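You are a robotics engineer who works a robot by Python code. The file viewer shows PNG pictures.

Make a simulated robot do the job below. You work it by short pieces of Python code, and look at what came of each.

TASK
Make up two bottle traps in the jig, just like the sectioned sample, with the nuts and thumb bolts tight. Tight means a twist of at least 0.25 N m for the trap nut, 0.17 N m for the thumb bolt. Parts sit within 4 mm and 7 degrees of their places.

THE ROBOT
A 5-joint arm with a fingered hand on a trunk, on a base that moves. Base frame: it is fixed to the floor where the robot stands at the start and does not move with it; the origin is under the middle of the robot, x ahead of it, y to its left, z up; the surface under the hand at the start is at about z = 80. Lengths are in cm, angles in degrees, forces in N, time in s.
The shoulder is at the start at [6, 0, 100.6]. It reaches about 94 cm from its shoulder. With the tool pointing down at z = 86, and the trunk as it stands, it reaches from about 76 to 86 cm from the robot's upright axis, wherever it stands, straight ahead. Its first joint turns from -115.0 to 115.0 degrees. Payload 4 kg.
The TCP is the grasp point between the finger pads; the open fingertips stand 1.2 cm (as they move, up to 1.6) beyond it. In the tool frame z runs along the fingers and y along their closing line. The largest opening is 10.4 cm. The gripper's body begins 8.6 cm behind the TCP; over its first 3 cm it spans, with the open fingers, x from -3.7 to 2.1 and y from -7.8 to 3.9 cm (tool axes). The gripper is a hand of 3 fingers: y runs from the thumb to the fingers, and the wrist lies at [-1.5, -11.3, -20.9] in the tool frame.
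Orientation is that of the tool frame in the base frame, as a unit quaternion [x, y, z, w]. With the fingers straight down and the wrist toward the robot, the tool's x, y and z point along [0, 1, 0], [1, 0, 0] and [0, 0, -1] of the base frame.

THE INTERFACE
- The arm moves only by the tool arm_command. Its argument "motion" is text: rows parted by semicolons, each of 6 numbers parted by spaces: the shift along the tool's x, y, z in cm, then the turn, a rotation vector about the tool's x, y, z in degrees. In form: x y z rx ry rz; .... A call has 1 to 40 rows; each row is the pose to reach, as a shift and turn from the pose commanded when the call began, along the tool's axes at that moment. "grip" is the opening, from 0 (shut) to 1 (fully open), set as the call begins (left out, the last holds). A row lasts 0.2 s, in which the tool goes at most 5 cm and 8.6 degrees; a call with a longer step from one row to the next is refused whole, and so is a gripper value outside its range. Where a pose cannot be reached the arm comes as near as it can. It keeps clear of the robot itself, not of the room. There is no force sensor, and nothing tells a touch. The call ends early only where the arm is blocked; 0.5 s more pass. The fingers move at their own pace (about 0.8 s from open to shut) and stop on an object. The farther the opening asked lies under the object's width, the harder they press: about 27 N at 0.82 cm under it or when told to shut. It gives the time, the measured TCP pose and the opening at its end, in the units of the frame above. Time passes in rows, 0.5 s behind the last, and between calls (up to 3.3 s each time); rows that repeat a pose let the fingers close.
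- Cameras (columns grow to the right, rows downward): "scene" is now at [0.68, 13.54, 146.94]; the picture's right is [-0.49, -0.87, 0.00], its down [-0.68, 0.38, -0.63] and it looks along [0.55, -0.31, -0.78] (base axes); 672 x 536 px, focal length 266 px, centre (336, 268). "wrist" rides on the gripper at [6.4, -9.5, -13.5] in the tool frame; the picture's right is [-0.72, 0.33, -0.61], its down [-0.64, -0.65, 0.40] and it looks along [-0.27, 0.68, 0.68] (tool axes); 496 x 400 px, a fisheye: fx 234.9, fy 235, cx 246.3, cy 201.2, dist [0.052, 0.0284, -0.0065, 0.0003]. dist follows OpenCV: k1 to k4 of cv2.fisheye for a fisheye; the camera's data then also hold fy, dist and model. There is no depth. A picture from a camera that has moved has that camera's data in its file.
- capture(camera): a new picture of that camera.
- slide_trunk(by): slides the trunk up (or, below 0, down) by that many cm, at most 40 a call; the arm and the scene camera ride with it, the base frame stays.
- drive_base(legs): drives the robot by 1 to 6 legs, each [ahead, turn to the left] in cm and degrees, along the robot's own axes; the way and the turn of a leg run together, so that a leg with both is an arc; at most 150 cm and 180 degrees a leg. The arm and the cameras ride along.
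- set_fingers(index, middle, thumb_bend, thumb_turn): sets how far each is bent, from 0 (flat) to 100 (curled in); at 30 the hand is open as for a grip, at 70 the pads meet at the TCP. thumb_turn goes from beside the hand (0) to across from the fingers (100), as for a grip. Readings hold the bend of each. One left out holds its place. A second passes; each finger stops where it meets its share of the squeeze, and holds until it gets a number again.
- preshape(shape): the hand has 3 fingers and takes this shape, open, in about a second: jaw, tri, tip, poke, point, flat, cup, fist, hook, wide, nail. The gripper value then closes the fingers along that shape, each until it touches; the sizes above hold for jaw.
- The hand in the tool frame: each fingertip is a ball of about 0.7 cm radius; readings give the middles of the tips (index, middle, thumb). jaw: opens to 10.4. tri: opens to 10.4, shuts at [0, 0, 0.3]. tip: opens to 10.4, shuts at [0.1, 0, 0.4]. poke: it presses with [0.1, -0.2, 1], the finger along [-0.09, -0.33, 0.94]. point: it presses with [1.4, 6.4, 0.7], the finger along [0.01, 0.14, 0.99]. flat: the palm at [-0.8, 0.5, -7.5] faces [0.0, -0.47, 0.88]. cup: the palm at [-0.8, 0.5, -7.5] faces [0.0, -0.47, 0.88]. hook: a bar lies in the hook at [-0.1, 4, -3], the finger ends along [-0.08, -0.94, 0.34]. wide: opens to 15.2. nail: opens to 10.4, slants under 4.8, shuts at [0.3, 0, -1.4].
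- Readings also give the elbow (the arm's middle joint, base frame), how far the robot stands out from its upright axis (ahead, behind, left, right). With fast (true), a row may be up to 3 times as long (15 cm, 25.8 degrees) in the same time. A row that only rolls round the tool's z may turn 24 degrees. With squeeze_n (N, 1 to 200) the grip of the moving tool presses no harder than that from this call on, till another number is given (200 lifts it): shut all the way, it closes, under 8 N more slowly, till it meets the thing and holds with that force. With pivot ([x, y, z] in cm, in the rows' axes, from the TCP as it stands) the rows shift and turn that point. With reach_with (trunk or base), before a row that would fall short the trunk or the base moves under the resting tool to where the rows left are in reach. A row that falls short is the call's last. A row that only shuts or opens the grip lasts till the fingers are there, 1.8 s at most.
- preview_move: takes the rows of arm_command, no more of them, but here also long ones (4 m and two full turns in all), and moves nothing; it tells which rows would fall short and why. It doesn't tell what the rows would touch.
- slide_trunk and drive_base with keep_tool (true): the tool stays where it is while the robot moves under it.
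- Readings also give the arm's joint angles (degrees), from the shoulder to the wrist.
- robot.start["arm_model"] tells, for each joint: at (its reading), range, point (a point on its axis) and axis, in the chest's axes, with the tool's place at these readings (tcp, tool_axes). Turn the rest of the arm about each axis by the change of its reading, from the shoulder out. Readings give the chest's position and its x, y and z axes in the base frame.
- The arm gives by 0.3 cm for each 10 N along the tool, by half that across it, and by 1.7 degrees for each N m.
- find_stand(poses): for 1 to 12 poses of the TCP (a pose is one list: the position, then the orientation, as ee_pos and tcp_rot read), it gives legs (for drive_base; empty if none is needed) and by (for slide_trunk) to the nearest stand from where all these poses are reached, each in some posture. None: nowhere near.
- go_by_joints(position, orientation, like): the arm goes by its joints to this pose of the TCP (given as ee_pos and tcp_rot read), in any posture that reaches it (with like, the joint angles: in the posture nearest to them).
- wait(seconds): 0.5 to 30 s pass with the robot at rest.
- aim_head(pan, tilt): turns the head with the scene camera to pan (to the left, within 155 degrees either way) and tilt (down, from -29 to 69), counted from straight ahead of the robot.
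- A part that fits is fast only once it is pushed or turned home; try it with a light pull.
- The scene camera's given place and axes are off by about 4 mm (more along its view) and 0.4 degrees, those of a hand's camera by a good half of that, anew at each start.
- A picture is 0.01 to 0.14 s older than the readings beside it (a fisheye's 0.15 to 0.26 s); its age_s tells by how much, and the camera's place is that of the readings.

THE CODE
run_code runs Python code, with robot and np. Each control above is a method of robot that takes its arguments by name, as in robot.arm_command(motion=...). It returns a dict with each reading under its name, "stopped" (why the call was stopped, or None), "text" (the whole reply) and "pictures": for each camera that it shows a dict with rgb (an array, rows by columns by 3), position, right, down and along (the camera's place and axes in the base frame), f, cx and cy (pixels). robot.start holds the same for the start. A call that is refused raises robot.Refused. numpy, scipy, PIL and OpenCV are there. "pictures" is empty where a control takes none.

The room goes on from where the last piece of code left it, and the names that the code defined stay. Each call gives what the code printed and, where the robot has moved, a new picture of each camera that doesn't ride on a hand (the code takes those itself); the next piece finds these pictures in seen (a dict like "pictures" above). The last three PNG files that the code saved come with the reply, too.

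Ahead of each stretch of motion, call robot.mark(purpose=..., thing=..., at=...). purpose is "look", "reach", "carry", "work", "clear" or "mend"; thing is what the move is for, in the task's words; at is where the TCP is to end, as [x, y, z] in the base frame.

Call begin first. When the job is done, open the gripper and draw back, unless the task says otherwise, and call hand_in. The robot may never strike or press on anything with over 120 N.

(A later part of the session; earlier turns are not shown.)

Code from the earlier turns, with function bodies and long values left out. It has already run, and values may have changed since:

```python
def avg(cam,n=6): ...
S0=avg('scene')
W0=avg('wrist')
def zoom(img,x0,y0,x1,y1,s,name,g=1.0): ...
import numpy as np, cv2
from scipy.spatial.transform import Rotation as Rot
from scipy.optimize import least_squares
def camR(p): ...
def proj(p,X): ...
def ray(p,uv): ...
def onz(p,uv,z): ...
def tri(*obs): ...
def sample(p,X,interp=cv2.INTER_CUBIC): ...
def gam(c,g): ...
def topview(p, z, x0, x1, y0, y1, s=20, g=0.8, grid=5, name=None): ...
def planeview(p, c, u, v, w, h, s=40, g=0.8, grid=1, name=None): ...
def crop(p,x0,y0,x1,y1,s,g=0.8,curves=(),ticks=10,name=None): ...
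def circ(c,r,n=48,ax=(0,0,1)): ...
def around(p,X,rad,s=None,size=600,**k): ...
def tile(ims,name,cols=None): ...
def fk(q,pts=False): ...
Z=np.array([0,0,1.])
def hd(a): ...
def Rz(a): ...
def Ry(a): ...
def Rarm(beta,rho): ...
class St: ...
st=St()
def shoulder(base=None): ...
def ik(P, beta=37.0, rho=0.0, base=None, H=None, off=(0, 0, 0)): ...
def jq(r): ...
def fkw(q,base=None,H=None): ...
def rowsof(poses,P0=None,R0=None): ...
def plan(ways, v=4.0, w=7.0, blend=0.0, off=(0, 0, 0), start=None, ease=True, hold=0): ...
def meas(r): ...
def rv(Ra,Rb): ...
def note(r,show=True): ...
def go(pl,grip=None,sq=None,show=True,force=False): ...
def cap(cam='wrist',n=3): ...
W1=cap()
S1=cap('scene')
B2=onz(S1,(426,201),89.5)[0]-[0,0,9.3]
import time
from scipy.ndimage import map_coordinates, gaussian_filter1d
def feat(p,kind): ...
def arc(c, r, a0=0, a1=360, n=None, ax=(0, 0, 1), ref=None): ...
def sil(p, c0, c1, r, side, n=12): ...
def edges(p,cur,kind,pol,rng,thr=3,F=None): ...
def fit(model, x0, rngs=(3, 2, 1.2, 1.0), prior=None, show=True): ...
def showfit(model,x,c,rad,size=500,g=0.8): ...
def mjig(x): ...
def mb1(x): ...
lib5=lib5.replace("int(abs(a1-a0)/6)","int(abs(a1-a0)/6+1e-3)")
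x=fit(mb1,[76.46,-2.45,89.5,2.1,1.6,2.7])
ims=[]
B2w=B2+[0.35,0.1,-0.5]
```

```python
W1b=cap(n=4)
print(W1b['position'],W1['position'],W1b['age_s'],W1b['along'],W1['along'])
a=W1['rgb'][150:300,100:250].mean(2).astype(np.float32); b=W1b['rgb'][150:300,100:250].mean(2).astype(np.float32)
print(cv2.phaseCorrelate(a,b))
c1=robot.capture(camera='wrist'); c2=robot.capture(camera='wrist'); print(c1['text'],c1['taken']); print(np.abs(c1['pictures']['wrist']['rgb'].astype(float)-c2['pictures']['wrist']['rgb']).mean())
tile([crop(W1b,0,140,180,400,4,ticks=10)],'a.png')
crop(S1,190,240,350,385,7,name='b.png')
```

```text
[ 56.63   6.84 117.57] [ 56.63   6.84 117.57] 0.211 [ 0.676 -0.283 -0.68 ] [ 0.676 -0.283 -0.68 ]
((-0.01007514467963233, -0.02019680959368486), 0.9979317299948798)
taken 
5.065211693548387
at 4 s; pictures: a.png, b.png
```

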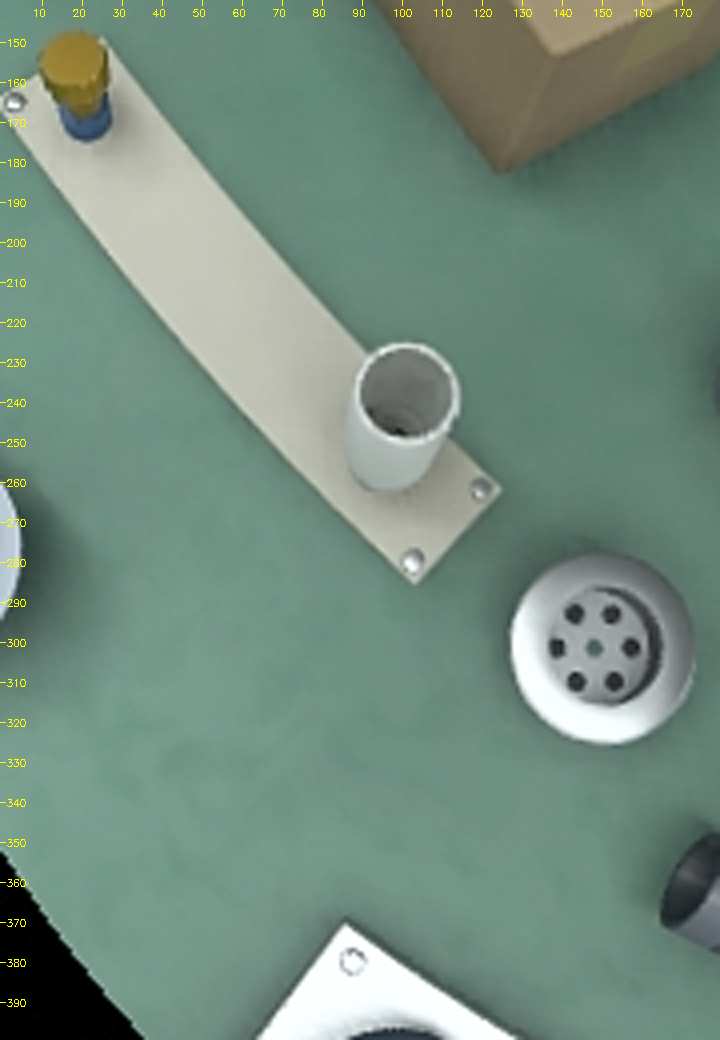

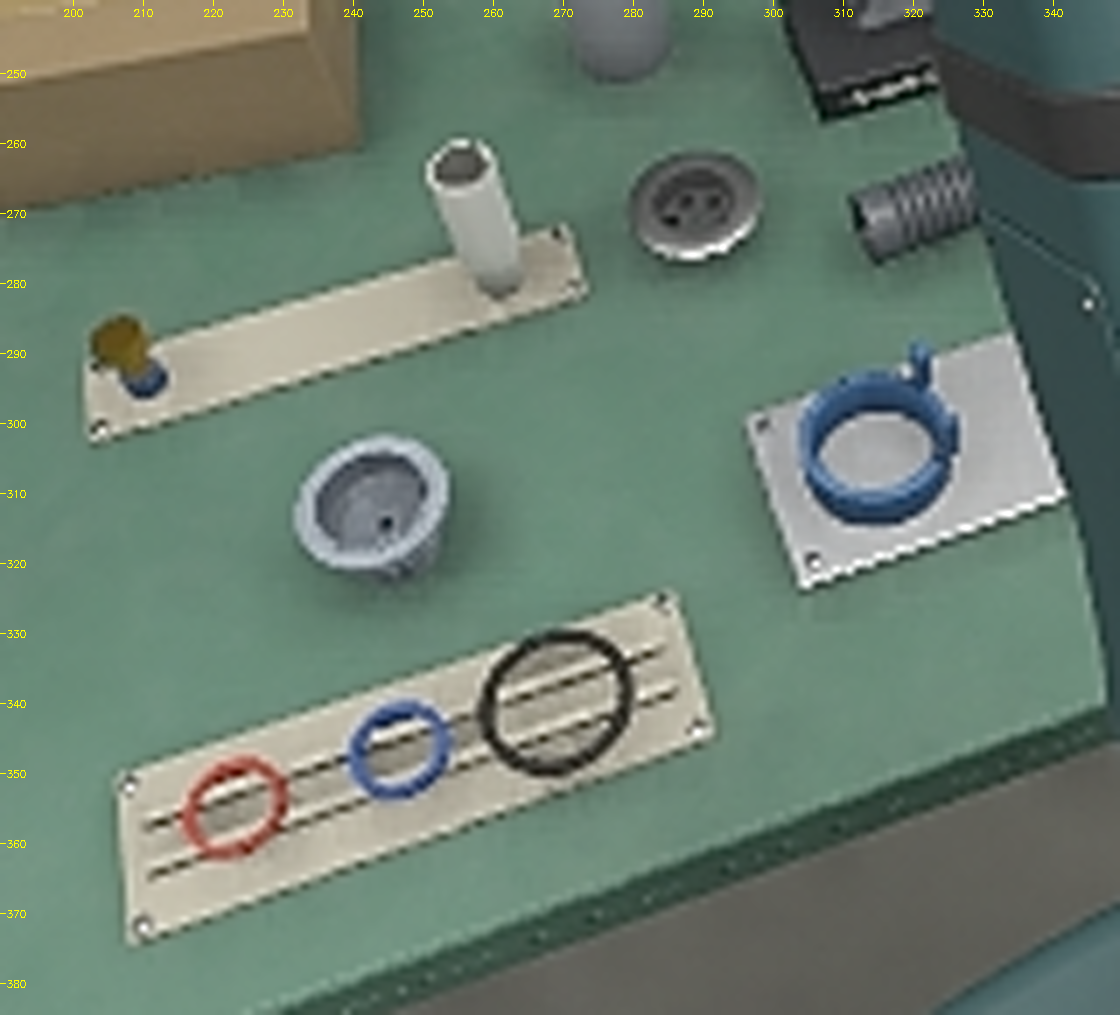

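```python
lib6=r'''
CAL={'wrist':np.zeros(6),'scene':np.zeros(6)}
def cam(p,cal=None):
    k='wrist' if p.get('model')=='fisheye' else 'scene'; c=(CAL if cal is None else cal)[k]
    raw=p.get('raw',p); R=camR(raw); q=dict(p); q['raw']=raw
    R2=R@Rot.from_rotvec(np.radians(c[3:6])).as_matrix()
    q['position']=np.asarray(raw['position'])+R@c[:3]; q['right'],q['down'],q['along']=R2.T
    if len(c)>6:
        q['f']=raw['f']*(1+c[6]/100)
        if 'fy' in raw: q['fy']=raw['fy']*(1+c[6]/100)
    return q
'''
open('lib6.py','w').write(lib6); exec(lib6)
OB={'jsA':[(S0,(294.5,279.5)),(W0,(16.5,197.3)),(W1b,(87.6,379.5)),(S1,(298.7,300.3))],
'jsB':[(S0,(399.5,248)),(W0,(235.5,253.8))],
'jcA':[(W0,(13.3,190.4)),(W1b,(85.8,369.8)),(S1,(296,299))],
'bs1':[(S0,(262,251)),(W0,(23,105.3)),(W1b,(119.7,261.7)),(S1,(269.4,273.2))],
'bs2':[(S0,(264.5,259)),(W0,(11.5,121)),(W1b,(102.5,279.5)),(S1,(271.4,280.8))],
'bs3':[(S0,(188.7,280.4)),(W1b,(3.7,164.8)),(S1,(203.6,301))],
'b1':[(S0,(268.3,204.5)),(W0,(92,40.2)),(W1b,(218,222.3))],
'str1':[(S0,(283.7,246.5)),(W0,(56,121.0)),(W1b,(150,301.5)),(S1,(289,268.8))],
'pipe1':[(S0,(246,238.2)),(W1b,(101,237.2)),(S1,(255.4,263))],
'boxT':[(S0,(222.5,218.8)),(W1b,(137.5,153)),(S1,(233.3,244.2))],
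'boxB':[(S0,(231.5,238.8)),(W1b,(125,182.5)),(W0,(12,57.5)),(S1,(241,261))],
'b2':[(S1,(426,201)),(W1b,(385.5,398))],
'cup2':[(W0,(285.5,124)),(W1b,(367,319))],
'str2':[(W0,(250,160)),(W1b,(321,365.5))],
'black2':[(W0,(283,310.7)),(S1,(436,281.7))],
'blue2':[(W0,(308.6,309.8)),(S1,(454.5,275.3))],
'red2':[(W0,(328.5,308.8)),(S1,(472.7,269))],
'sb':[(S0,(312.7,171.5)),(W0,(194,29))]}
def ba(OB,ps=(.4,.4,.6,.4,.4,.4),pw=(.25,.25,.3,.25,.25,.25),verbose=True):
    names=list(OB); X0=np.array([tri(*OB[n])[0] for n in names]); ns=len(ps); nw=len(pw)
    def res(x):
        cal={'scene':x[:ns],'wrist':x[ns:ns+nw]}; X=x[ns+nw:].reshape(-1,3); r=[]; cache={}
        for n,Xi in zip(names,X):
            for p,uv in OB[n]:
                if id(p) not in cache: cache[id(p)]=cam(p,cal)
                r.append((proj(cache[id(p)],Xi)[0]-uv)/0.3)
        return np.r_[np.concatenate(r),x[:ns]/ps,x[ns:ns+nw]/pw]
    s=least_squares(res,np.r_[np.zeros(ns+nw),X0.ravel()],loss='soft_l1'); x=s.x
    sd=np.sqrt(np.diag(np.linalg.inv(s.jac.T@s.jac)))
    print('scene',x[:ns],sd[:ns]);print('wrist',x[ns:ns+nw],sd[ns:ns+nw]); r=res(x)*0.3; i=0
    for n,Xi in zip(names,x[ns+nw:].reshape(-1,3)):
        k=2*len(OB[n]); 
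        if verbose: print(n,Xi.round(2),r[i:i+k].round(1))
        i+=k
    return {'scene':x[:ns],'wrist':x[ns:ns+nw]},dict(zip(names,x[ns+nw:].reshape(-1,3)))
cal,PTS=ba(OB)
```

```text
scene [ 0.323  0.676 -0.861  0.164 -0.489 -0.066] [0.371 0.442 0.398 0.242 0.228 0.178]
wrist [-0.188  0.031 -0.461 -0.03  -0.203  0.108] [0.285 0.196 0.466 0.157 0.255 0.142]
jsA [49.13  1.55 80.52] [ 0.1  0.1  0.1 -0.1 -0.2 -0.   0.3 -0.1]
jsB [ 44.06 -35.32  80.34] [-0.1  0.1  0.1 -0. ]
jcA [50.14  2.33 80.35] [ 0.1 -0.1 -0.   0.1 -0.1  0.2]
bs1 [65.88  6.37 80.16] [ 0.3  0.4 -0.1 -0.   0.1 -0.  -0.1 -0.3]
bs2 [62.13  6.94 80.06] [-0.1  0.4 -0.1 -0.   0.2  0.   0.1 -0.1]
bs3 [65.65 30.76 79.78] [ 0.   0.2 -0.  -0.1  0.1 -0.1]
b1 [76.87 -1.8  89.36] [ 0.2  0.1  0.1 -0.1 -0.1 -0. ]
str1 [63.09 -0.6  81.46] [ 0.1  0.2 -0.  -0.   0.1  0.  -0.2 -0. ]
pipe1 [64.49  9.98 89.45] [-0.1 -0.1  0.   0.  -0.1  0.2]
boxT [77.54 14.12 89.15] [-0.3  0.   0.   0.1  0.1 -0.1]
boxB [77.76 14.01 79.72] [-0.2 -0.2  0.1  0.1 -0.2  0.3 -0.2 -0.6]
b2 [ 62.89 -64.74  88.67] [ 0.   0.3  0.1 -0.1]
cup2 [ 84.21 -57.32  84.63] [ 0.1 -0.  -0.1  0. ]
str2 [ 66.91 -41.98  81.72] [ 0.1 -0.  -0.1  0. ]
black2 [ 31.98 -45.33  80.45] [ 0.  -0.  -0.   0.1]
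blue2 [ 30.85 -53.23  80.75] [-0.1  0.1  0.1 -0.3]
red2 [ 29.7  -61.41  80.65] [-0.1  0.1  0.  -0.1]
sb [ 68.27 -15.81 102.39] [ 0.1 -0.2 -0.1  0. ]
at 4 s; pictures: none, as the robot has not moved
```

```python
CAL.update(cal)
s1=cam(S1)
cv=[circ([6,0,112.69+dz],r) for dz,r in((-15,7),(-20,8),(-25,8))]
crop(s1,250,330,672,536,3,curves=cv,ticks=20,name='a.png')
for z in (95,90,88):
    print(z,onz(s1,[(355,367),(295,405),(278,425),(308,512),(457,427),(330,525)],z).round(1).tolist())
print('edge',onz(s1,[(155,414),(348,342),(526,274)],79.9))
# stand for body 2
B2=np.array([62.75,-64.5,79.9]); J2c=np.array([41.7,-22.1]); J1c=np.array([44.45,-2.45]); HJ=-97.8
def vert_beta(rho): return np.degrees(np.arctan(np.tan(np.radians(37))/np.cos(np.radians(rho))))
OFFB=(-0.25,0,0.9)
for sx,sy in [(9,-7),(9,-8),(9,-9),(9,-10),(11,-8),(11,-9),(7,-9),(7,-10)]:
    b=np.array([sx-6*np.cos(np.radians(-8)),sy-6*np.sin(np.radians(-8)),-8])
    k1=ik(B2+[0,0,8.6],vert_beta(-9),-9,base=b,H=115,off=OFFB); k2=ik(np.r_[J2c,89],-vert_beta(-9),171,base=b,H=115,off=OFFB)
    D=k2['R']@k1['R'].T; o=D@hd(56)
    print(sx,sy,'outlet',np.degrees(np.arctan2(o[1],o[0])).round(1),'axis',(D@Z).round(3),k1['D'].round(1),k1['q'].round(0),k2['q'].round(0))
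```

```text
95 [[16.3, -0.3, 95.0], [15.7, 15.6, 95.0], [13.9, 20.2, 95.0], [-1.4, 20.5, 95.0], [-4.6, -12.4, 95.0], [-4.8, 17.8, 95.0]]
90 [[17.6, -1.3, 90.0], [17.0, 15.7, 90.0], [15.0, 20.7, 90.0], [-1.5, 21.0, 90.0], [-4.9, -14.4, 90.0], [-5.1, 18.1, 90.0]]
88 [[18.2, -1.8, 88.0], [17.5, 15.8, 88.0], [15.5, 20.9, 88.0], [-1.5, 21.2, 88.0], [-5.0, -15.2, 88.0], [-5.2, 18.3, 88.0]]
edge [[ 35.655  49.546  79.9  ]
 [ 27.949  -5.692  79.9  ]
 [ 18.501 -77.614  79.9  ]]
9 -7 outlet -100.5 axis [-0. -0.  1.] 67.5 [39. 73. 42. 28. -9.] [ 16.  40. 106.  71. 171.]
9 -8 outlet -99.5 axis [-0. -0.  1.] 66.8 [39. 70. 46. 26. -9.] [ 14.  40. 107.  70. 171.]
9 -9 outlet -98.5 axis [-0. -0.  1.] 66.1 [38. 69. 50. 24. -9.] [ 13.  39. 108.  70. 171.]
9 -10 outlet -97.5 axis [-0. -0.  1.] 65.4 [38. 67. 53. 22. -9.] [ 11.  39. 109.  69. 171.]
11 -8 outlet -99.7 axis [-0. -0.  1.] 65.4 [40. 67. 53. 23. -9.] [ 16.  38. 111.  68. 171.]
11 -9 outlet -98.6 axis [-0. -0.  1.] 64.7 [39. 65. 56. 21. -9.] [ 14.  38. 112.  68. 171.]
7 -9 outlet -98.4 axis [-0. -0.  1.] 67.5 [37. 72. 42. 28. -9.] [ 12.  41. 104.  72. 171.]
7 -10 outlet -97.5 axis [-0. -0.  1.] 66.8 [37. 70. 46. 26. -9.] [ 10.  41. 105.  71. 171.]
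at 4 s; pictures: a.png
```

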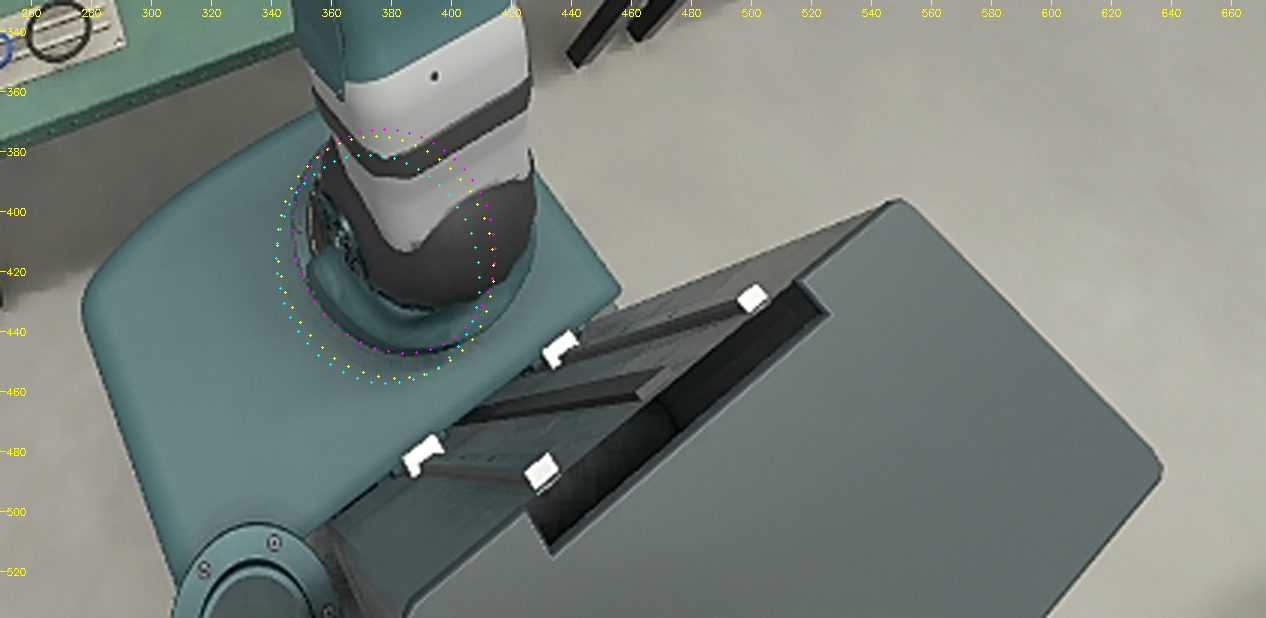

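```python
robot.mark(purpose='reach',thing='trap body on the right',at=[62.7,-64.5,89.4])
go(plan([(68,0,109,37,0)]))
r=robot.drive_base(legs=[[0,-50.5],[6.6,0]]); print(r['text'])
Wd=robot.capture(camera='wrist')['pictures']['wrist']; Sd=robot.capture(camera='scene')['pictures']['scene']
print(Wd['position'],Sd['position'],Sd['right'])
crop(Wd,0,0,496,400,2,ticks=20,name='a.png')
```

```text
t 5.6 stopped None ee [68.04, 0.03, 109.06] err [0.04 0.03 0.06] rot err [ 0.1  0.1 -0.1] w 10.36 bend [30.0, 30.0, 30.0, 97.0] q [ 1.4 23.9 92.1 27.1  0. ] H 112.69
t: 9.3
ee_pos: [46.9, -57.86, 109.07]
tcp_rot: [0.946, 0.323, -0.001, -0.001]
gripper_width: 10.36
shape: jaw
bend: [30.0, 30.0, 30.0, 97.0]
fingertips: [[0.55, 5.84, 0.26], [-1.11, 5.93, 0.38], [0.01, -5.89, 0.16]]
joint angles: [1.4, 23.9, 0.0, 92.3, 0.0, 27.0, 0.0]
elbow: [18.28, -23.13, 142.09]
trunk travel left (down, up): [-64.0, 35.0]
robot x, y, heading: [3.9, -5.09, -50.8]
stands out: [75.5, 28.6, 32.6, 32.6]
chest position: [4.1, -4.99, 112.63]
chest axes: [[0.6287, -0.7777, 0.0004], [0.7777, 0.6287, -0.0001], [-0.0002, 0.0003, 1.0]]
head pan, tilt: [-29.3, 51.2]
[ 46.21 -46.49 122.62] [ 15.02   2.97 158.97] [-0.986 -0.167 -0.   ]
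at 9 s; pictures: scene, a.png
```

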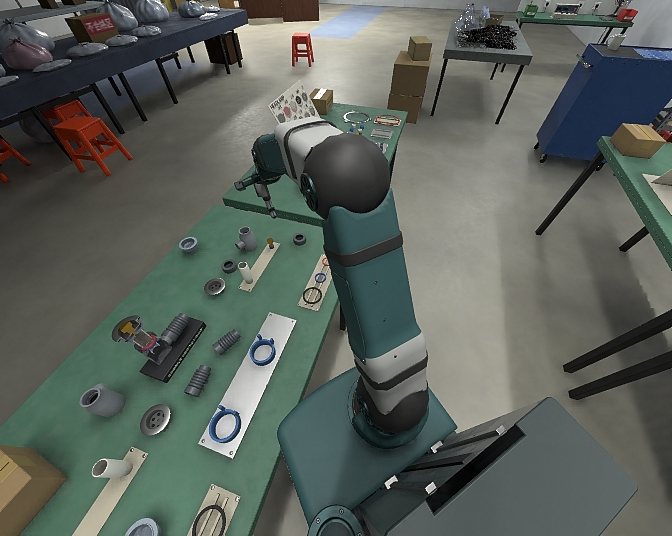

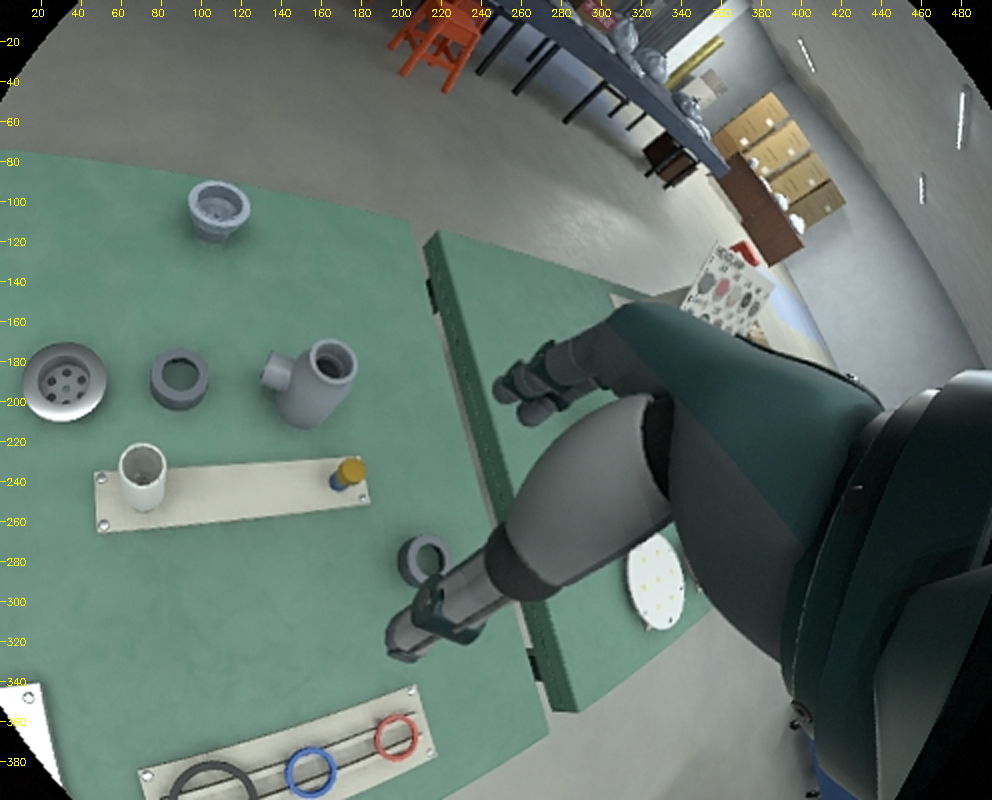

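```python
SC_OFF=np.array([0.675,13.54])
def sync_base(r):
    s=robot.capture(camera='scene')['pictures']['scene']
    ax=np.array(r['chest axes']); h=np.degrees(np.arctan2(ax[0][1],ax[0][0]))
    b=np.r_[s['position'][:2]-Rz(h)[:2,:2]@SC_OFF,h]
    D=Rz(h-st.base[2]); st.P=D@(st.P-[st.base[0],st.base[1],0])+[b[0],b[1],0]; st.R=D@st.R; st.base=b
    print('base',b,'shoulder',shoulder()); note(r)
sync_base(r)
W2=cap(n=4); S2=cap('scene',4)
for p in (W0,W1b,W2):
    rr=p.get('r',robot.start); P,R=meas(rr); q=jq(rr); Pf,Rf=fkw(q,base=p.get('base',np.zeros(3)),H=rr['chest position'][2])
    c=p.get('cmd',(Pf,Rf))
    print('ee',R.T@(p['position']-P),'fk',Rf.T@(p['position']-Pf),'cmd',c[1].T@(p['position']-c[0]), Rot.from_matrix(R.T@camR(p)).as_rotvec(degrees=True),Rot.from_matrix(c[1].T@camR(p)).as_rotvec(degrees=True))
# where does the controller's own commanded pose lie?
def cmdpose():
    tips=np.array(st.r['fingertips']); A=[];B=[]
    rng=np.random.default_rng(0)
    for i in range(8):
        d=rng.uniform(-40,40,3).round(2)
        o=robot.preview_move(motion='%g %g %g 0 0 0'%tuple(d)); k=[v for kk,v in o.items() if kk.startswith('fingertips')][0]
        A+=list(tips+d); B+=list(k)
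    A=np.array(A);B=np.array(B); R=Rot.align_vectors(B-B.mean(0),A-A.mean(0))[0].as_matrix(); P=B.mean(0)-R@A.mean(0)
    return P,R,np.abs(A@R.T+P-B).max()
t0=time.time(); P,R,e=cmdpose(); print(P-st.P,rv(st.R,R),e,time.time()-t0)
crop(W2,0,80,240,400,4,name='a.png')
crop(S2,170,220,340,340,7,name='b.png')
crop(S2,70,300,300,536,5,name='c.png')
```

```text
base [  4.066  -5.017 -51.048] shoulder [ 7.838 -9.683]
t 9.3 stopped None ee [46.9, -57.86, 109.07] err [0.08 0.04 0.07] rot err [0.1 0.1 0.1] w 10.36 bend [30.0, 30.0, 30.0, 97.0] q [ 1.4 23.9 92.3 27.   0. ] H 112.63
ee [  6.584  -9.651 -13.484] fk [  6.46   -9.582 -13.557] cmd [  6.46   -9.582 -13.557] [-39.019  47.894 134.355] [-38.873  48.099 134.379]
ee [  6.53   -9.447 -13.515] fk [  6.475  -9.466 -13.542] cmd [  6.603  -9.539 -13.57 ] [-38.863  48.019 134.286] [-38.628  47.884 134.434]
ee [  6.391  -9.452 -13.534] fk [  6.481  -9.384 -13.709] cmd [  6.475  -9.413 -13.62 ] [-38.897  48.023 134.472] [-38.837  47.835 134.347]
[ 0.022  0.032 -0.042] [ 0.087  0.041 -0.002] 0.07727861032169869 2.623957633972168
at 9 s; pictures: scene, a.png, b.png, c.png
```

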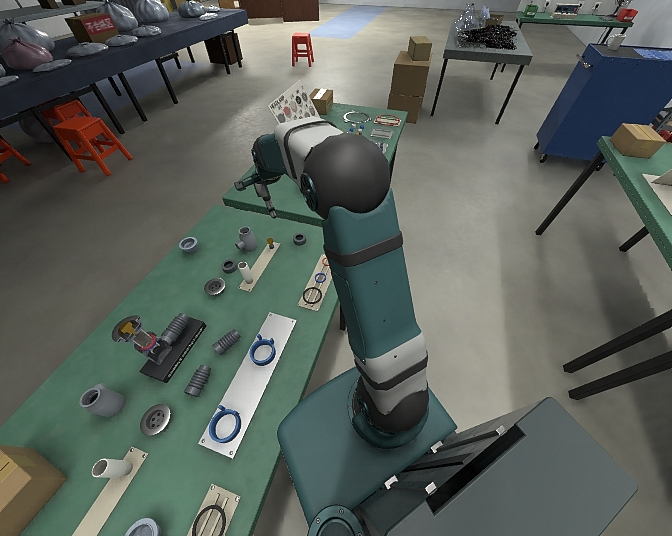

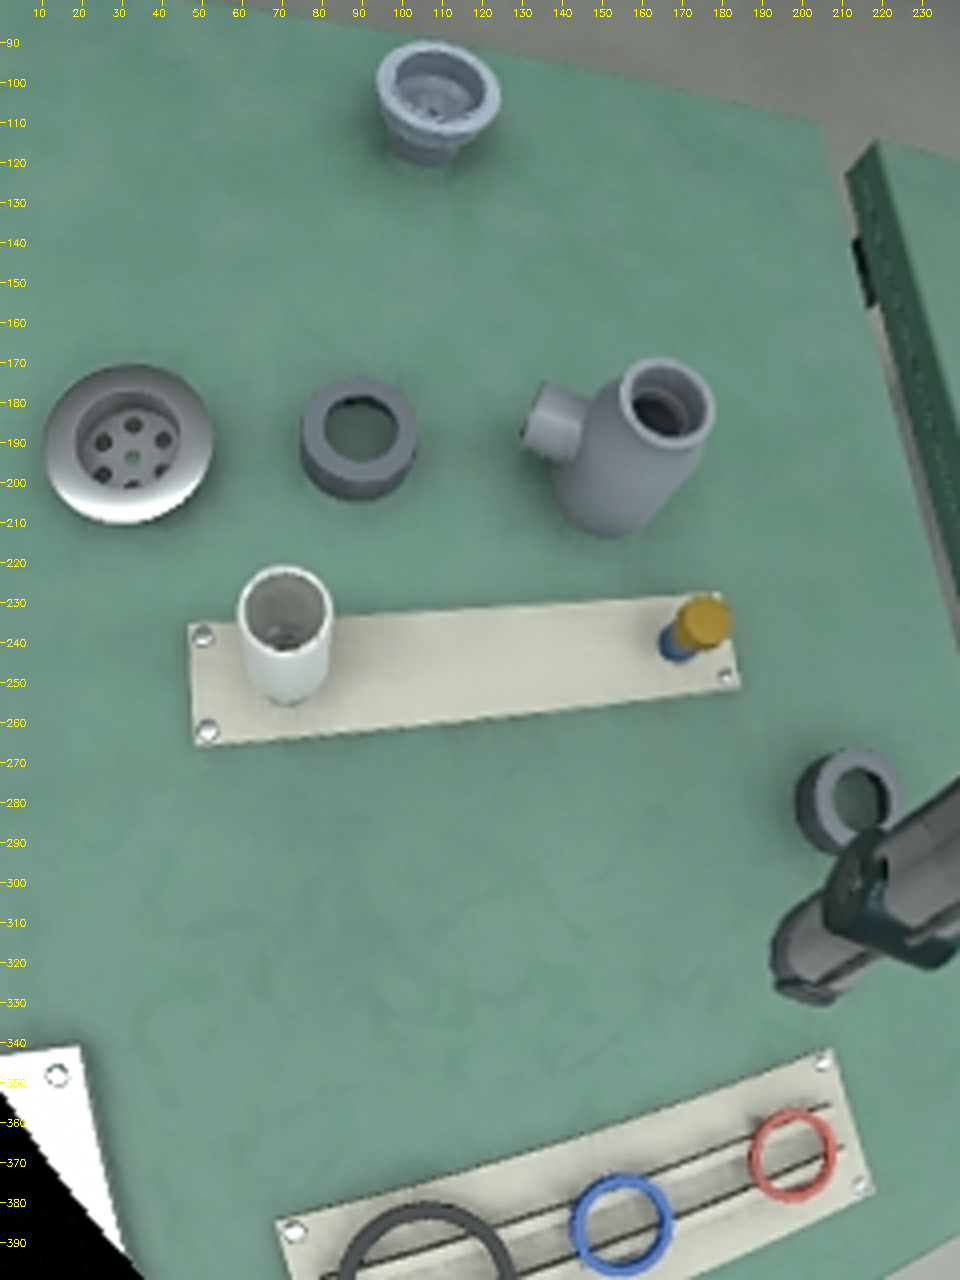

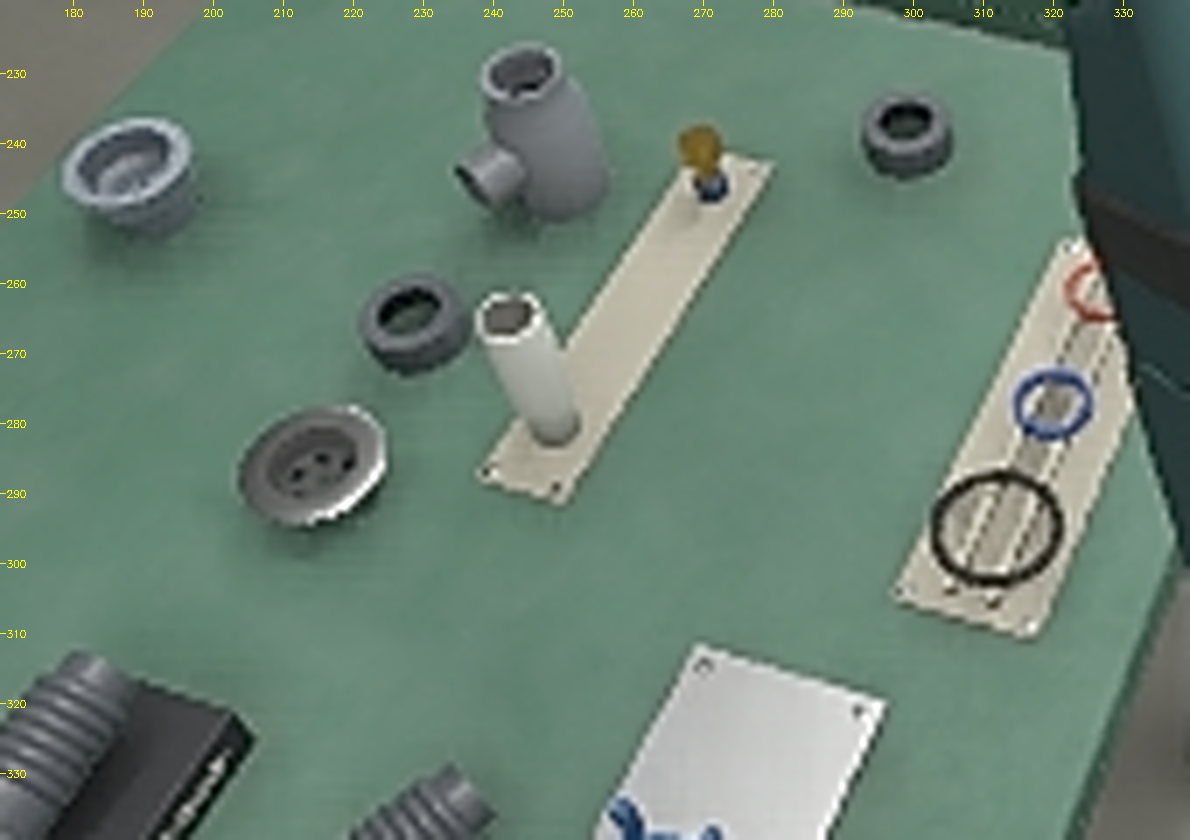

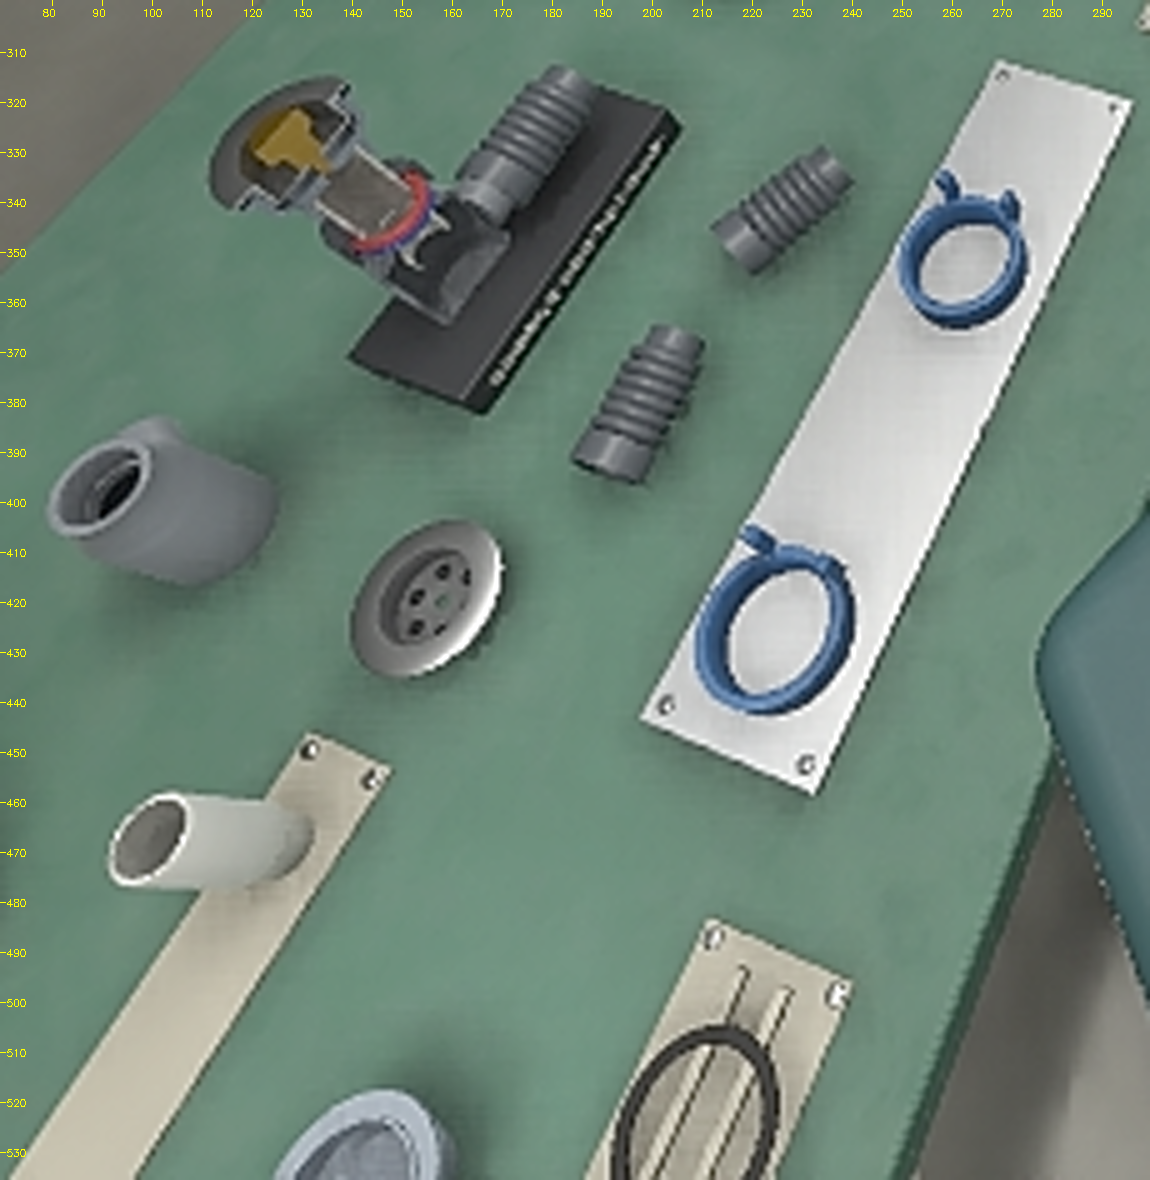

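```python
OB['jsB']+=[(W2,(13.7,348.2)),(S2,(270.2,314.5))]
OB['jsA']+=[(S2,(202.8,440.5))]; OB['jcA']+=[(S2,(197.5,443))]
OB['jcB']=[(W2,(19.5,341)),(S2,(269.3,311.6)),(W0,(239.5,249.7))]
OB['cup2']+=[(W2,(108.7,101.3)),(S2,(187.7,242.8))]
OB['str2']+=[(W2,(31.5,190.3)),(S2,(214.3,286))]
OB['b2']+=[(W2,(166.2,180.3)),(S2,(244,229.8))]
OB['pipe2']=[(W2,(70.7,232)),(S2,(242.2,264.8)),(S1,(404,222))]
OB['c1']=[(W2,(50.2,238.3)),(S2,(239.5,287.2))]
OB['c2']=[(W2,(51.5,262.2)),(S2,(249,289.2))]
OB['c3']=[(W2,(181.2,248.3)),(S2,(278,243.7))]
OB['bolt2']=[(W2,(175.3,234.5)),(S2,(269.5,240)),(S1,(438.5,221.3))]
OB['blue2']+=[(W2,(154.8,385.6)),(S2,(320,277.4))]; OB['red2']+=[(W2,(197.5,368.3))]; OB['black2']+=[(S2,(312,294.8))]
OB['r1']=[(W2,(72.7,387.3)),(S2,(298.2,304)),(S1,(420,280))]
OB['r2']=[(W2,(205.3,345)),(S2,(322,255)),(S1,(473,262.3))]
OB['r3']=[(W2,(214.6,375.3)),(S1,(484.3,274.3))]
OB['b1']+=[(S2,(89.8,397.3))]; OB['str1']+=[(S2,(155.2,419))]; OB['bs1']+=[(S2,(131.8,449.5))]; OB['bs2']+=[(S2,(144.3,455))]; OB['pipe1']+=[(S2,(99.3,467.4))]
cal,PTS=ba(OB)
cal2,PTS2=ba(OB,ps=(.4,.4,.6,.4,.4,.4,1),pw=(.25,.25,.3,.25,.25,.25,1),verbose=False)
```

```text
scene [ 0.201  0.352 -0.665  0.063 -0.245  0.027] [0.128 0.278 0.287 0.119 0.089 0.082]
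wrist [-0.079  0.139 -0.458 -0.106  0.076  0.251] [0.21  0.166 0.279 0.11  0.097 0.073]
jsA [49.17  1.31 80.5 ] [-0.1  0.4 -0.1 -0.5  0.   0.   0.1  0.1  0.3 -0.2]
jsB [ 43.82 -35.45  80.65] [ 0.1  0.1  0.1  0.  -0.1 -0.2  0.4  0.1]
jcA [50.18  2.09 80.28] [ 0.  -0.3  0.2  0.1 -0.4  0.5  0.7  0.3]
bs1 [65.98  6.07 80.04] [ 0.1  0.6 -0.2  0.1  0.2  0.1 -0.3 -0.1 -0.3 -0.1]
bs2 [62.21  6.61 79.98] [-0.2  0.6  0.  -0.   0.6  0.4 -0.1  0.1 -0.2  0.2]
bs3 [65.76 30.35 79.93] [-0.3  0.   0.   0.3 -0.2 -0.3]
b1 [76.96 -2.14 89.31] [-0.1  0.1  0.  -0.1 -0.2  0.1 -0.1 -0.7]
str1 [63.16 -0.91 81.41] [-0.1  0.3 -0.  -0.2  0.3  0.  -0.4  0.1  0.3  0. ]
pipe1 [64.52  9.73 89.55] [-0.6 -0.   0.   0.1 -0.5  0.2  0.  -0.2]
boxT [77.56 13.78 89.23] [-0.7 -0.1  0.1  0.4 -0.3 -0.1]
boxB [77.93 13.68 79.62] [-0.6 -0.1  0.2  0.4 -0.2  0.2 -0.6 -0.6]
b2 [ 62.54 -64.76  88.93] [-0.1  0.3  0.1  0.1  0.1 -0.3  0.3  0.3]
cup2 [ 84.84 -58.71  84.33] [ 0.3 -0.   0.  -1.3 -0.1  0.2  0.1 -0.1]
str2 [ 66.98 -42.77  81.47] [ 0.2  0.4 -0.  -0.5 -0.2 -0.1  0.3 -0.1]
black2 [ 31.79 -45.26  80.87] [ 0.1 -0.2 -0.2  0.1  0.4  0.1]
blue2 [ 30.61 -53.13  81.15] [-0.1  0.1 -0.1 -0.2 -0.1 -0.   0.3 -0.3]
red2 [ 29.42 -61.34  81.04] [ 0.1  0.1  0.  -0.  -0.1 -0.1]
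sb [ 68.18 -16.12 102.46] [ 0.2 -0.2 -0.1  0. ]
jcB [ 44.58 -36.55  80.57] [-0.2 -0.3  0.3 -0.1  0.1  0.5]
pipe2 [ 56.21 -47.85  89.5 ] [-0.  -0.   0.2 -0.2 -0.2  0.1]
c1 [ 58.77 -44.77  79.78] [-0.1 -0.1  0.4  0. ]
c2 [ 54.74 -44.24  80.26] [-0.1 -0.1  0.6 -0. ]
c3 [ 51.53 -67.85  80.2 ] [-0.1 -0.   0.1 -0.1]
bolt2 [ 53.76 -65.67  84.08] [ 0.   0.  -0.1  0.   0.   0. ]
r1 [ 35.6  -41.42  80.04] [-0.1 -0.1  1.1 -0.1  0.1 -0. ]
r2 [ 32.19 -65.11  79.93] [-0.2 -0.   0.7 -0.2  0.1 -0.1]
r3 [ 25.87 -64.26  79.96] [-0.1 -0.   0.2 -0. ]
scene [ 0.262  0.204 -0.447 -0.009 -0.27   0.052 -0.291] [0.151 0.277 0.354 0.133 0.095 0.082 0.315]
wrist [-0.02   0.12  -0.172 -0.121  0.038  0.268 -0.51 ] [0.19  0.152 0.285 0.11  0.097 0.074 0.387]
at 9 s; pictures: none, as the robot has not moved
```

```python
CAL.update(cal2)
def azi(p,c): return np.degrees(np.arctan2(c[1]-p['position'][1],c[0]-p['position'][0]))
w2=cam(W2); s2=cam(S2)
def mbody(ps):
    def m(x):
        c=np.array(x[:3]); o=[]; h=x[3]; a=c-[0,0,x[7]]
        for p in ps:
            az=azi(p,c)
            o.append((p,arc(c,x[4],az-80,az+80),'L',-1))
            o.append((p,arc(c,x[5],az+110,az+250),'L',1))
            o.append((p,arc(c,x[4],az+120,az+240),'L',-1))
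            o.append((p,sil(p,c-[0,0,8.5],c-[0,0,3],x[6],1),'ng',-1))
            for s in (1,-1): o.append((p,sil(p,a+hd(h)*3.2,a+hd(h)*4.8,x[8],s),'rgb',0))
        return o
    return m
m=mbody([w2,s2])
x=fit(m,[62.54,-64.76,89.0,56,2.1,1.65,2.7,5.1,1.55],prior=[1,1,1,20,.1,.1,.1,.3,.1])
tile(showfit(m,x,[62.5,-64.7,85],7,size=600),'a.png')
ims=[]
for p in (w2,s2):
    for h in (52,57,62):
        c=np.array(x[:3]); a=c-[0,0,5.1]
        ims.append(around(p,a+hd(h)*3,4.5,size=400,curves=[circ(a+hd(h)*5,1.55,ax=hd(h)),circ(c,2.1)]+[sil(p,a+hd(h)*2.5,a+hd(h)*5,1.55,s)[0] for s in(1,-1)]))
tile(ims,'b.png',3)
```

```text
fit [ 62.324 -64.631  89.412  67.814   2.216   1.738   2.736   4.305   1.399] sd [0.044 0.05  0.085 1.499 0.011 0.017 0.033 0.156 0.02 ] n 212 med 0.2 per curve [(26, 26), (23, 23), (20, 20), (12, 12), (10, 12), (12, 12), (26, 26), (23, 23), (18, 20), (12, 12), (9, 12), (12, 12)]
at 9 s; pictures: a.png, b.png
```

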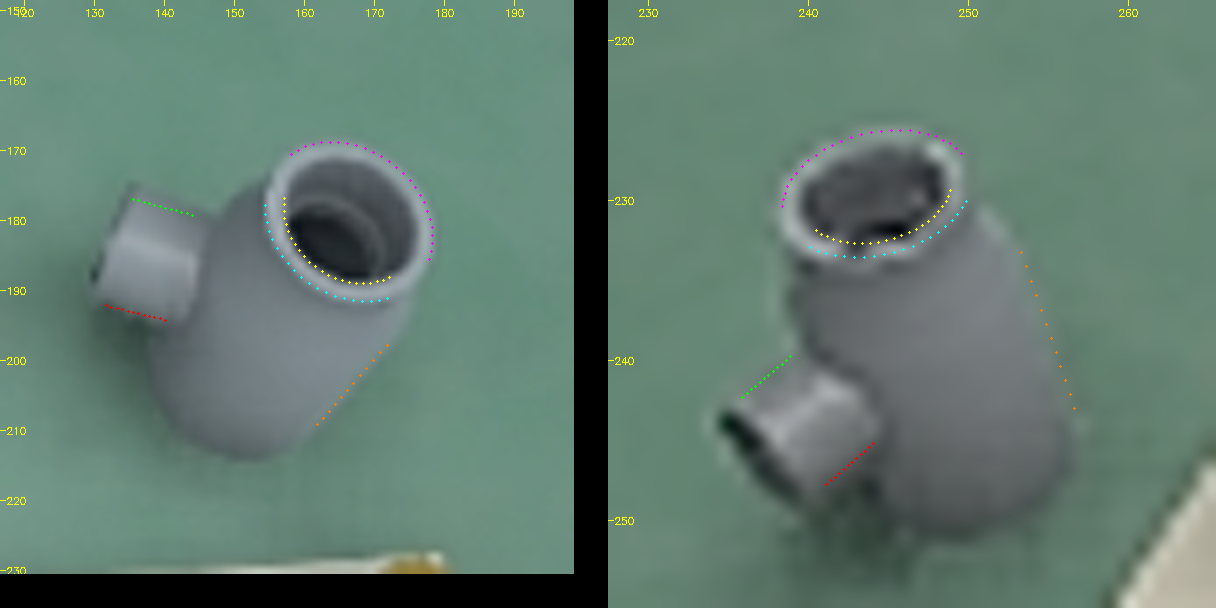

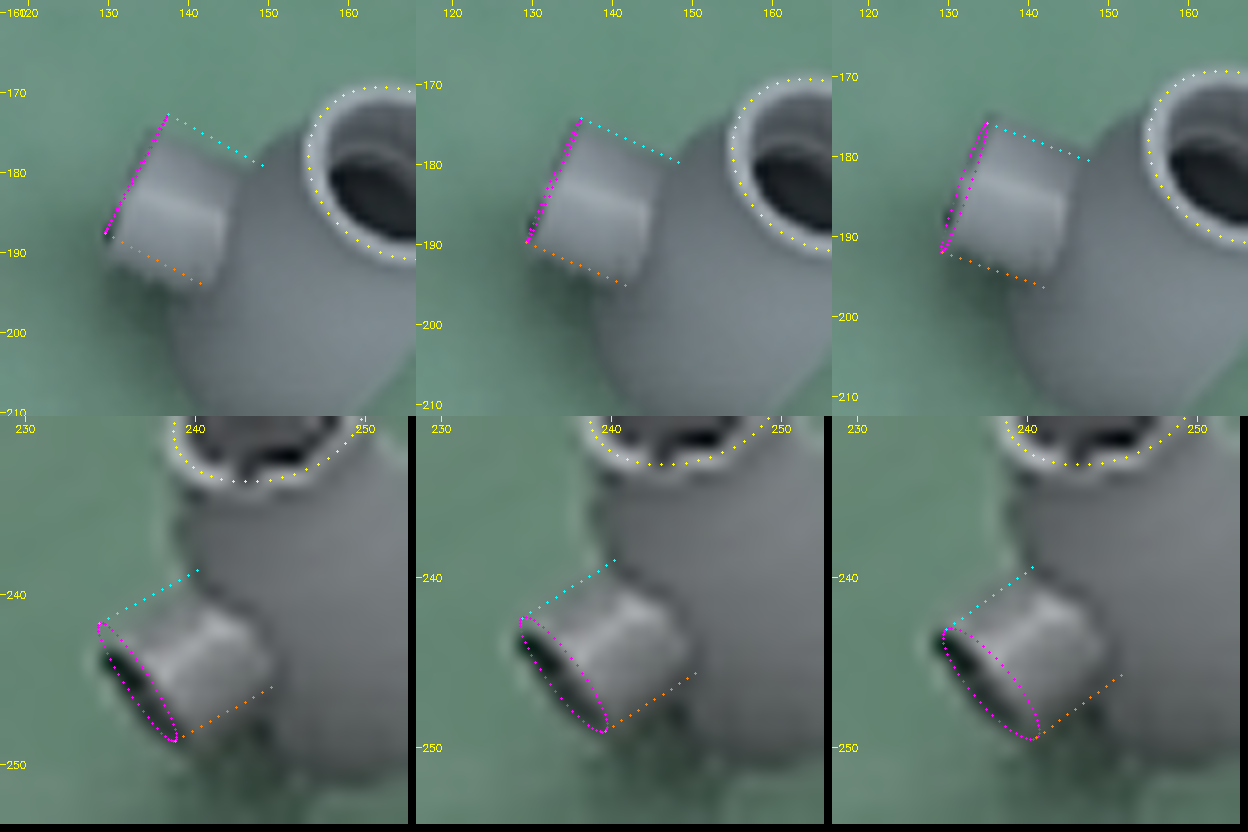

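```python
b9=vert_beta(-9)
go(plan([(62.4,-64.7,93,b9,-9)],off=OFFB),grip=0.7)
print(st.r['fingertips'])
W3=cap(n=4); w3=cam(W3)
m=mbody([w2,w3])
x=fit(m,[62.4,-64.7,89.2,58,2.2,1.7,2.73,5.1,1.55],prior=[1,1,1,20,.1,.1,.1,.3,.1])
tips=st.P+np.array(st.r['fingertips'])@st.R.T
tile(showfit(m,x,[62.5,-64.7,85],7,size=600),'a.png')
crop(w3,120,120,380,360,4,curves=[circ(t,0.7,24,ax=t-w3['position']) for t in tips],name='b.png')
```

```text
t 11.3 stopped None ee [62.39, -64.44, 93.81] err [-0.22 -0.   -0.06] rot err [ 0.3  0.4 -0. ] w 7.36 bend [42.0, 42.0, 42.0, 99.0] q [-5.3 62.7 49.6 30.8 -9. ] H 112.63
[[0.55, 4.36, 0.47], [-1.2, 4.28, 0.43], [0.06, -4.45, 0.28]]
fit [ 62.182 -64.403  89.65   59.426   2.154   1.718   2.746   4.82    1.562] sd [0.011 0.026 0.038 0.503 0.007 0.009 0.017 0.08  0.008] n 216 med 0.2 per curve [(26, 26), (23, 23), (20, 20), (12, 12), (10, 12), (12, 12), (25, 26), (23, 23), (20, 20), (12, 12), (12, 12), (12, 12)]
at 11 s; pictures: scene, a.png, b.png
```

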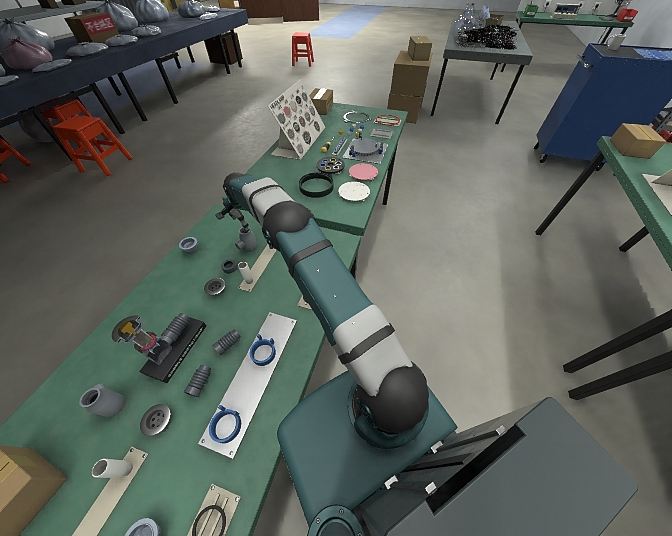

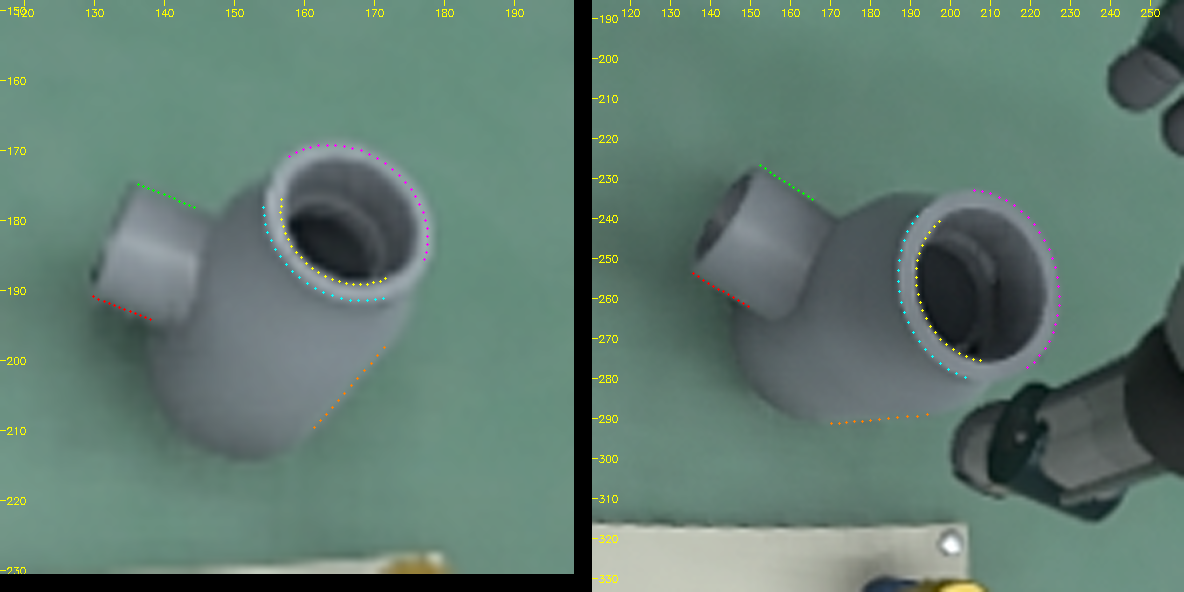

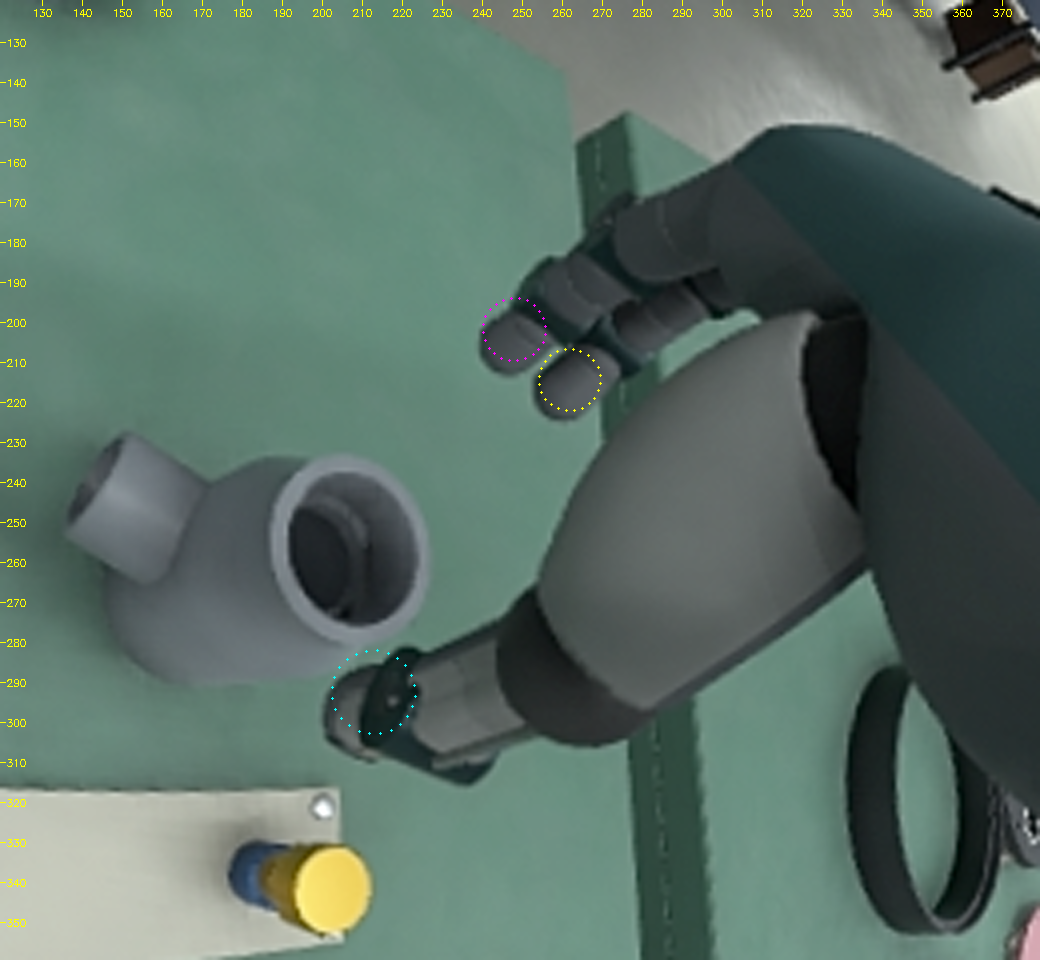

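```python
for p in (W0,W1b,W2,W3):
    rr=p.get('r',robot.start); P,R=meas(rr); q=jq(rr); Pf,Rf=fkw(q,base=p.get('base',np.zeros(3)),H=rr['chest position'][2])
    c=p.get('cmd',(Pf,Rf))
    print('ee',R.T@(p['position']-P),'fk',Rf.T@(p['position']-Pf),'cmd',c[1].T@(p['position']-c[0]), Rot.from_matrix(R.T@camR(p)).as_rotvec(degrees=True),Rot.from_matrix(Rf.T@camR(p)).as_rotvec(degrees=True),Rot.from_matrix(c[1].T@camR(p)).as_rotvec(degrees=True))
P,R,e=cmdpose(); print(P-st.P,rv(st.R,R),e)
print(fkw(jq(st.r))[0]-st.P, rv(st.R,fkw(jq(st.r))[1]))
a=crop(W3,230,180,290,240,10,g=0.6); b=crop(W3,190,270,250,330,10,g=0.6); c=crop(W2,235,165,295,225,10,g=0.6); d=crop(W2,185,280,245,340,10,g=0.6)
tile([a,b,c,d],'a.png',2)
```

```text
ee [  6.584  -9.651 -13.484] fk [  6.46   -9.582 -13.557] cmd [  6.46   -9.582 -13.557] [-39.019  47.894 134.355] [-38.873  48.099 134.379] [-38.873  48.099 134.379]
ee [  6.53   -9.447 -13.515] fk [  6.475  -9.466 -13.542] cmd [  6.603  -9.539 -13.57 ] [-38.863  48.019 134.286] [-38.723  47.84  134.454] [-38.628  47.884 134.434]
ee [  6.391  -9.452 -13.534] fk [  6.481  -9.384 -13.709] cmd [  6.475  -9.413 -13.62 ] [-38.897  48.023 134.472] [-38.91   48.072 134.285] [-38.837  47.835 134.347]
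ee [  6.498  -9.512 -13.665] fk [  6.443  -9.478 -13.639] cmd [  6.376  -9.568 -13.664] [-38.832  48.034 134.55 ] [-38.9    47.934 134.472] [-38.674  47.421 134.64 ]
[ 0.031  0.055 -0.011] [0.093 0.061 0.007] 0.1361775242028358
[-0.193  0.073 -0.047] [ 0.31   0.302 -0.068]
at 11 s; pictures: scene, a.png
```

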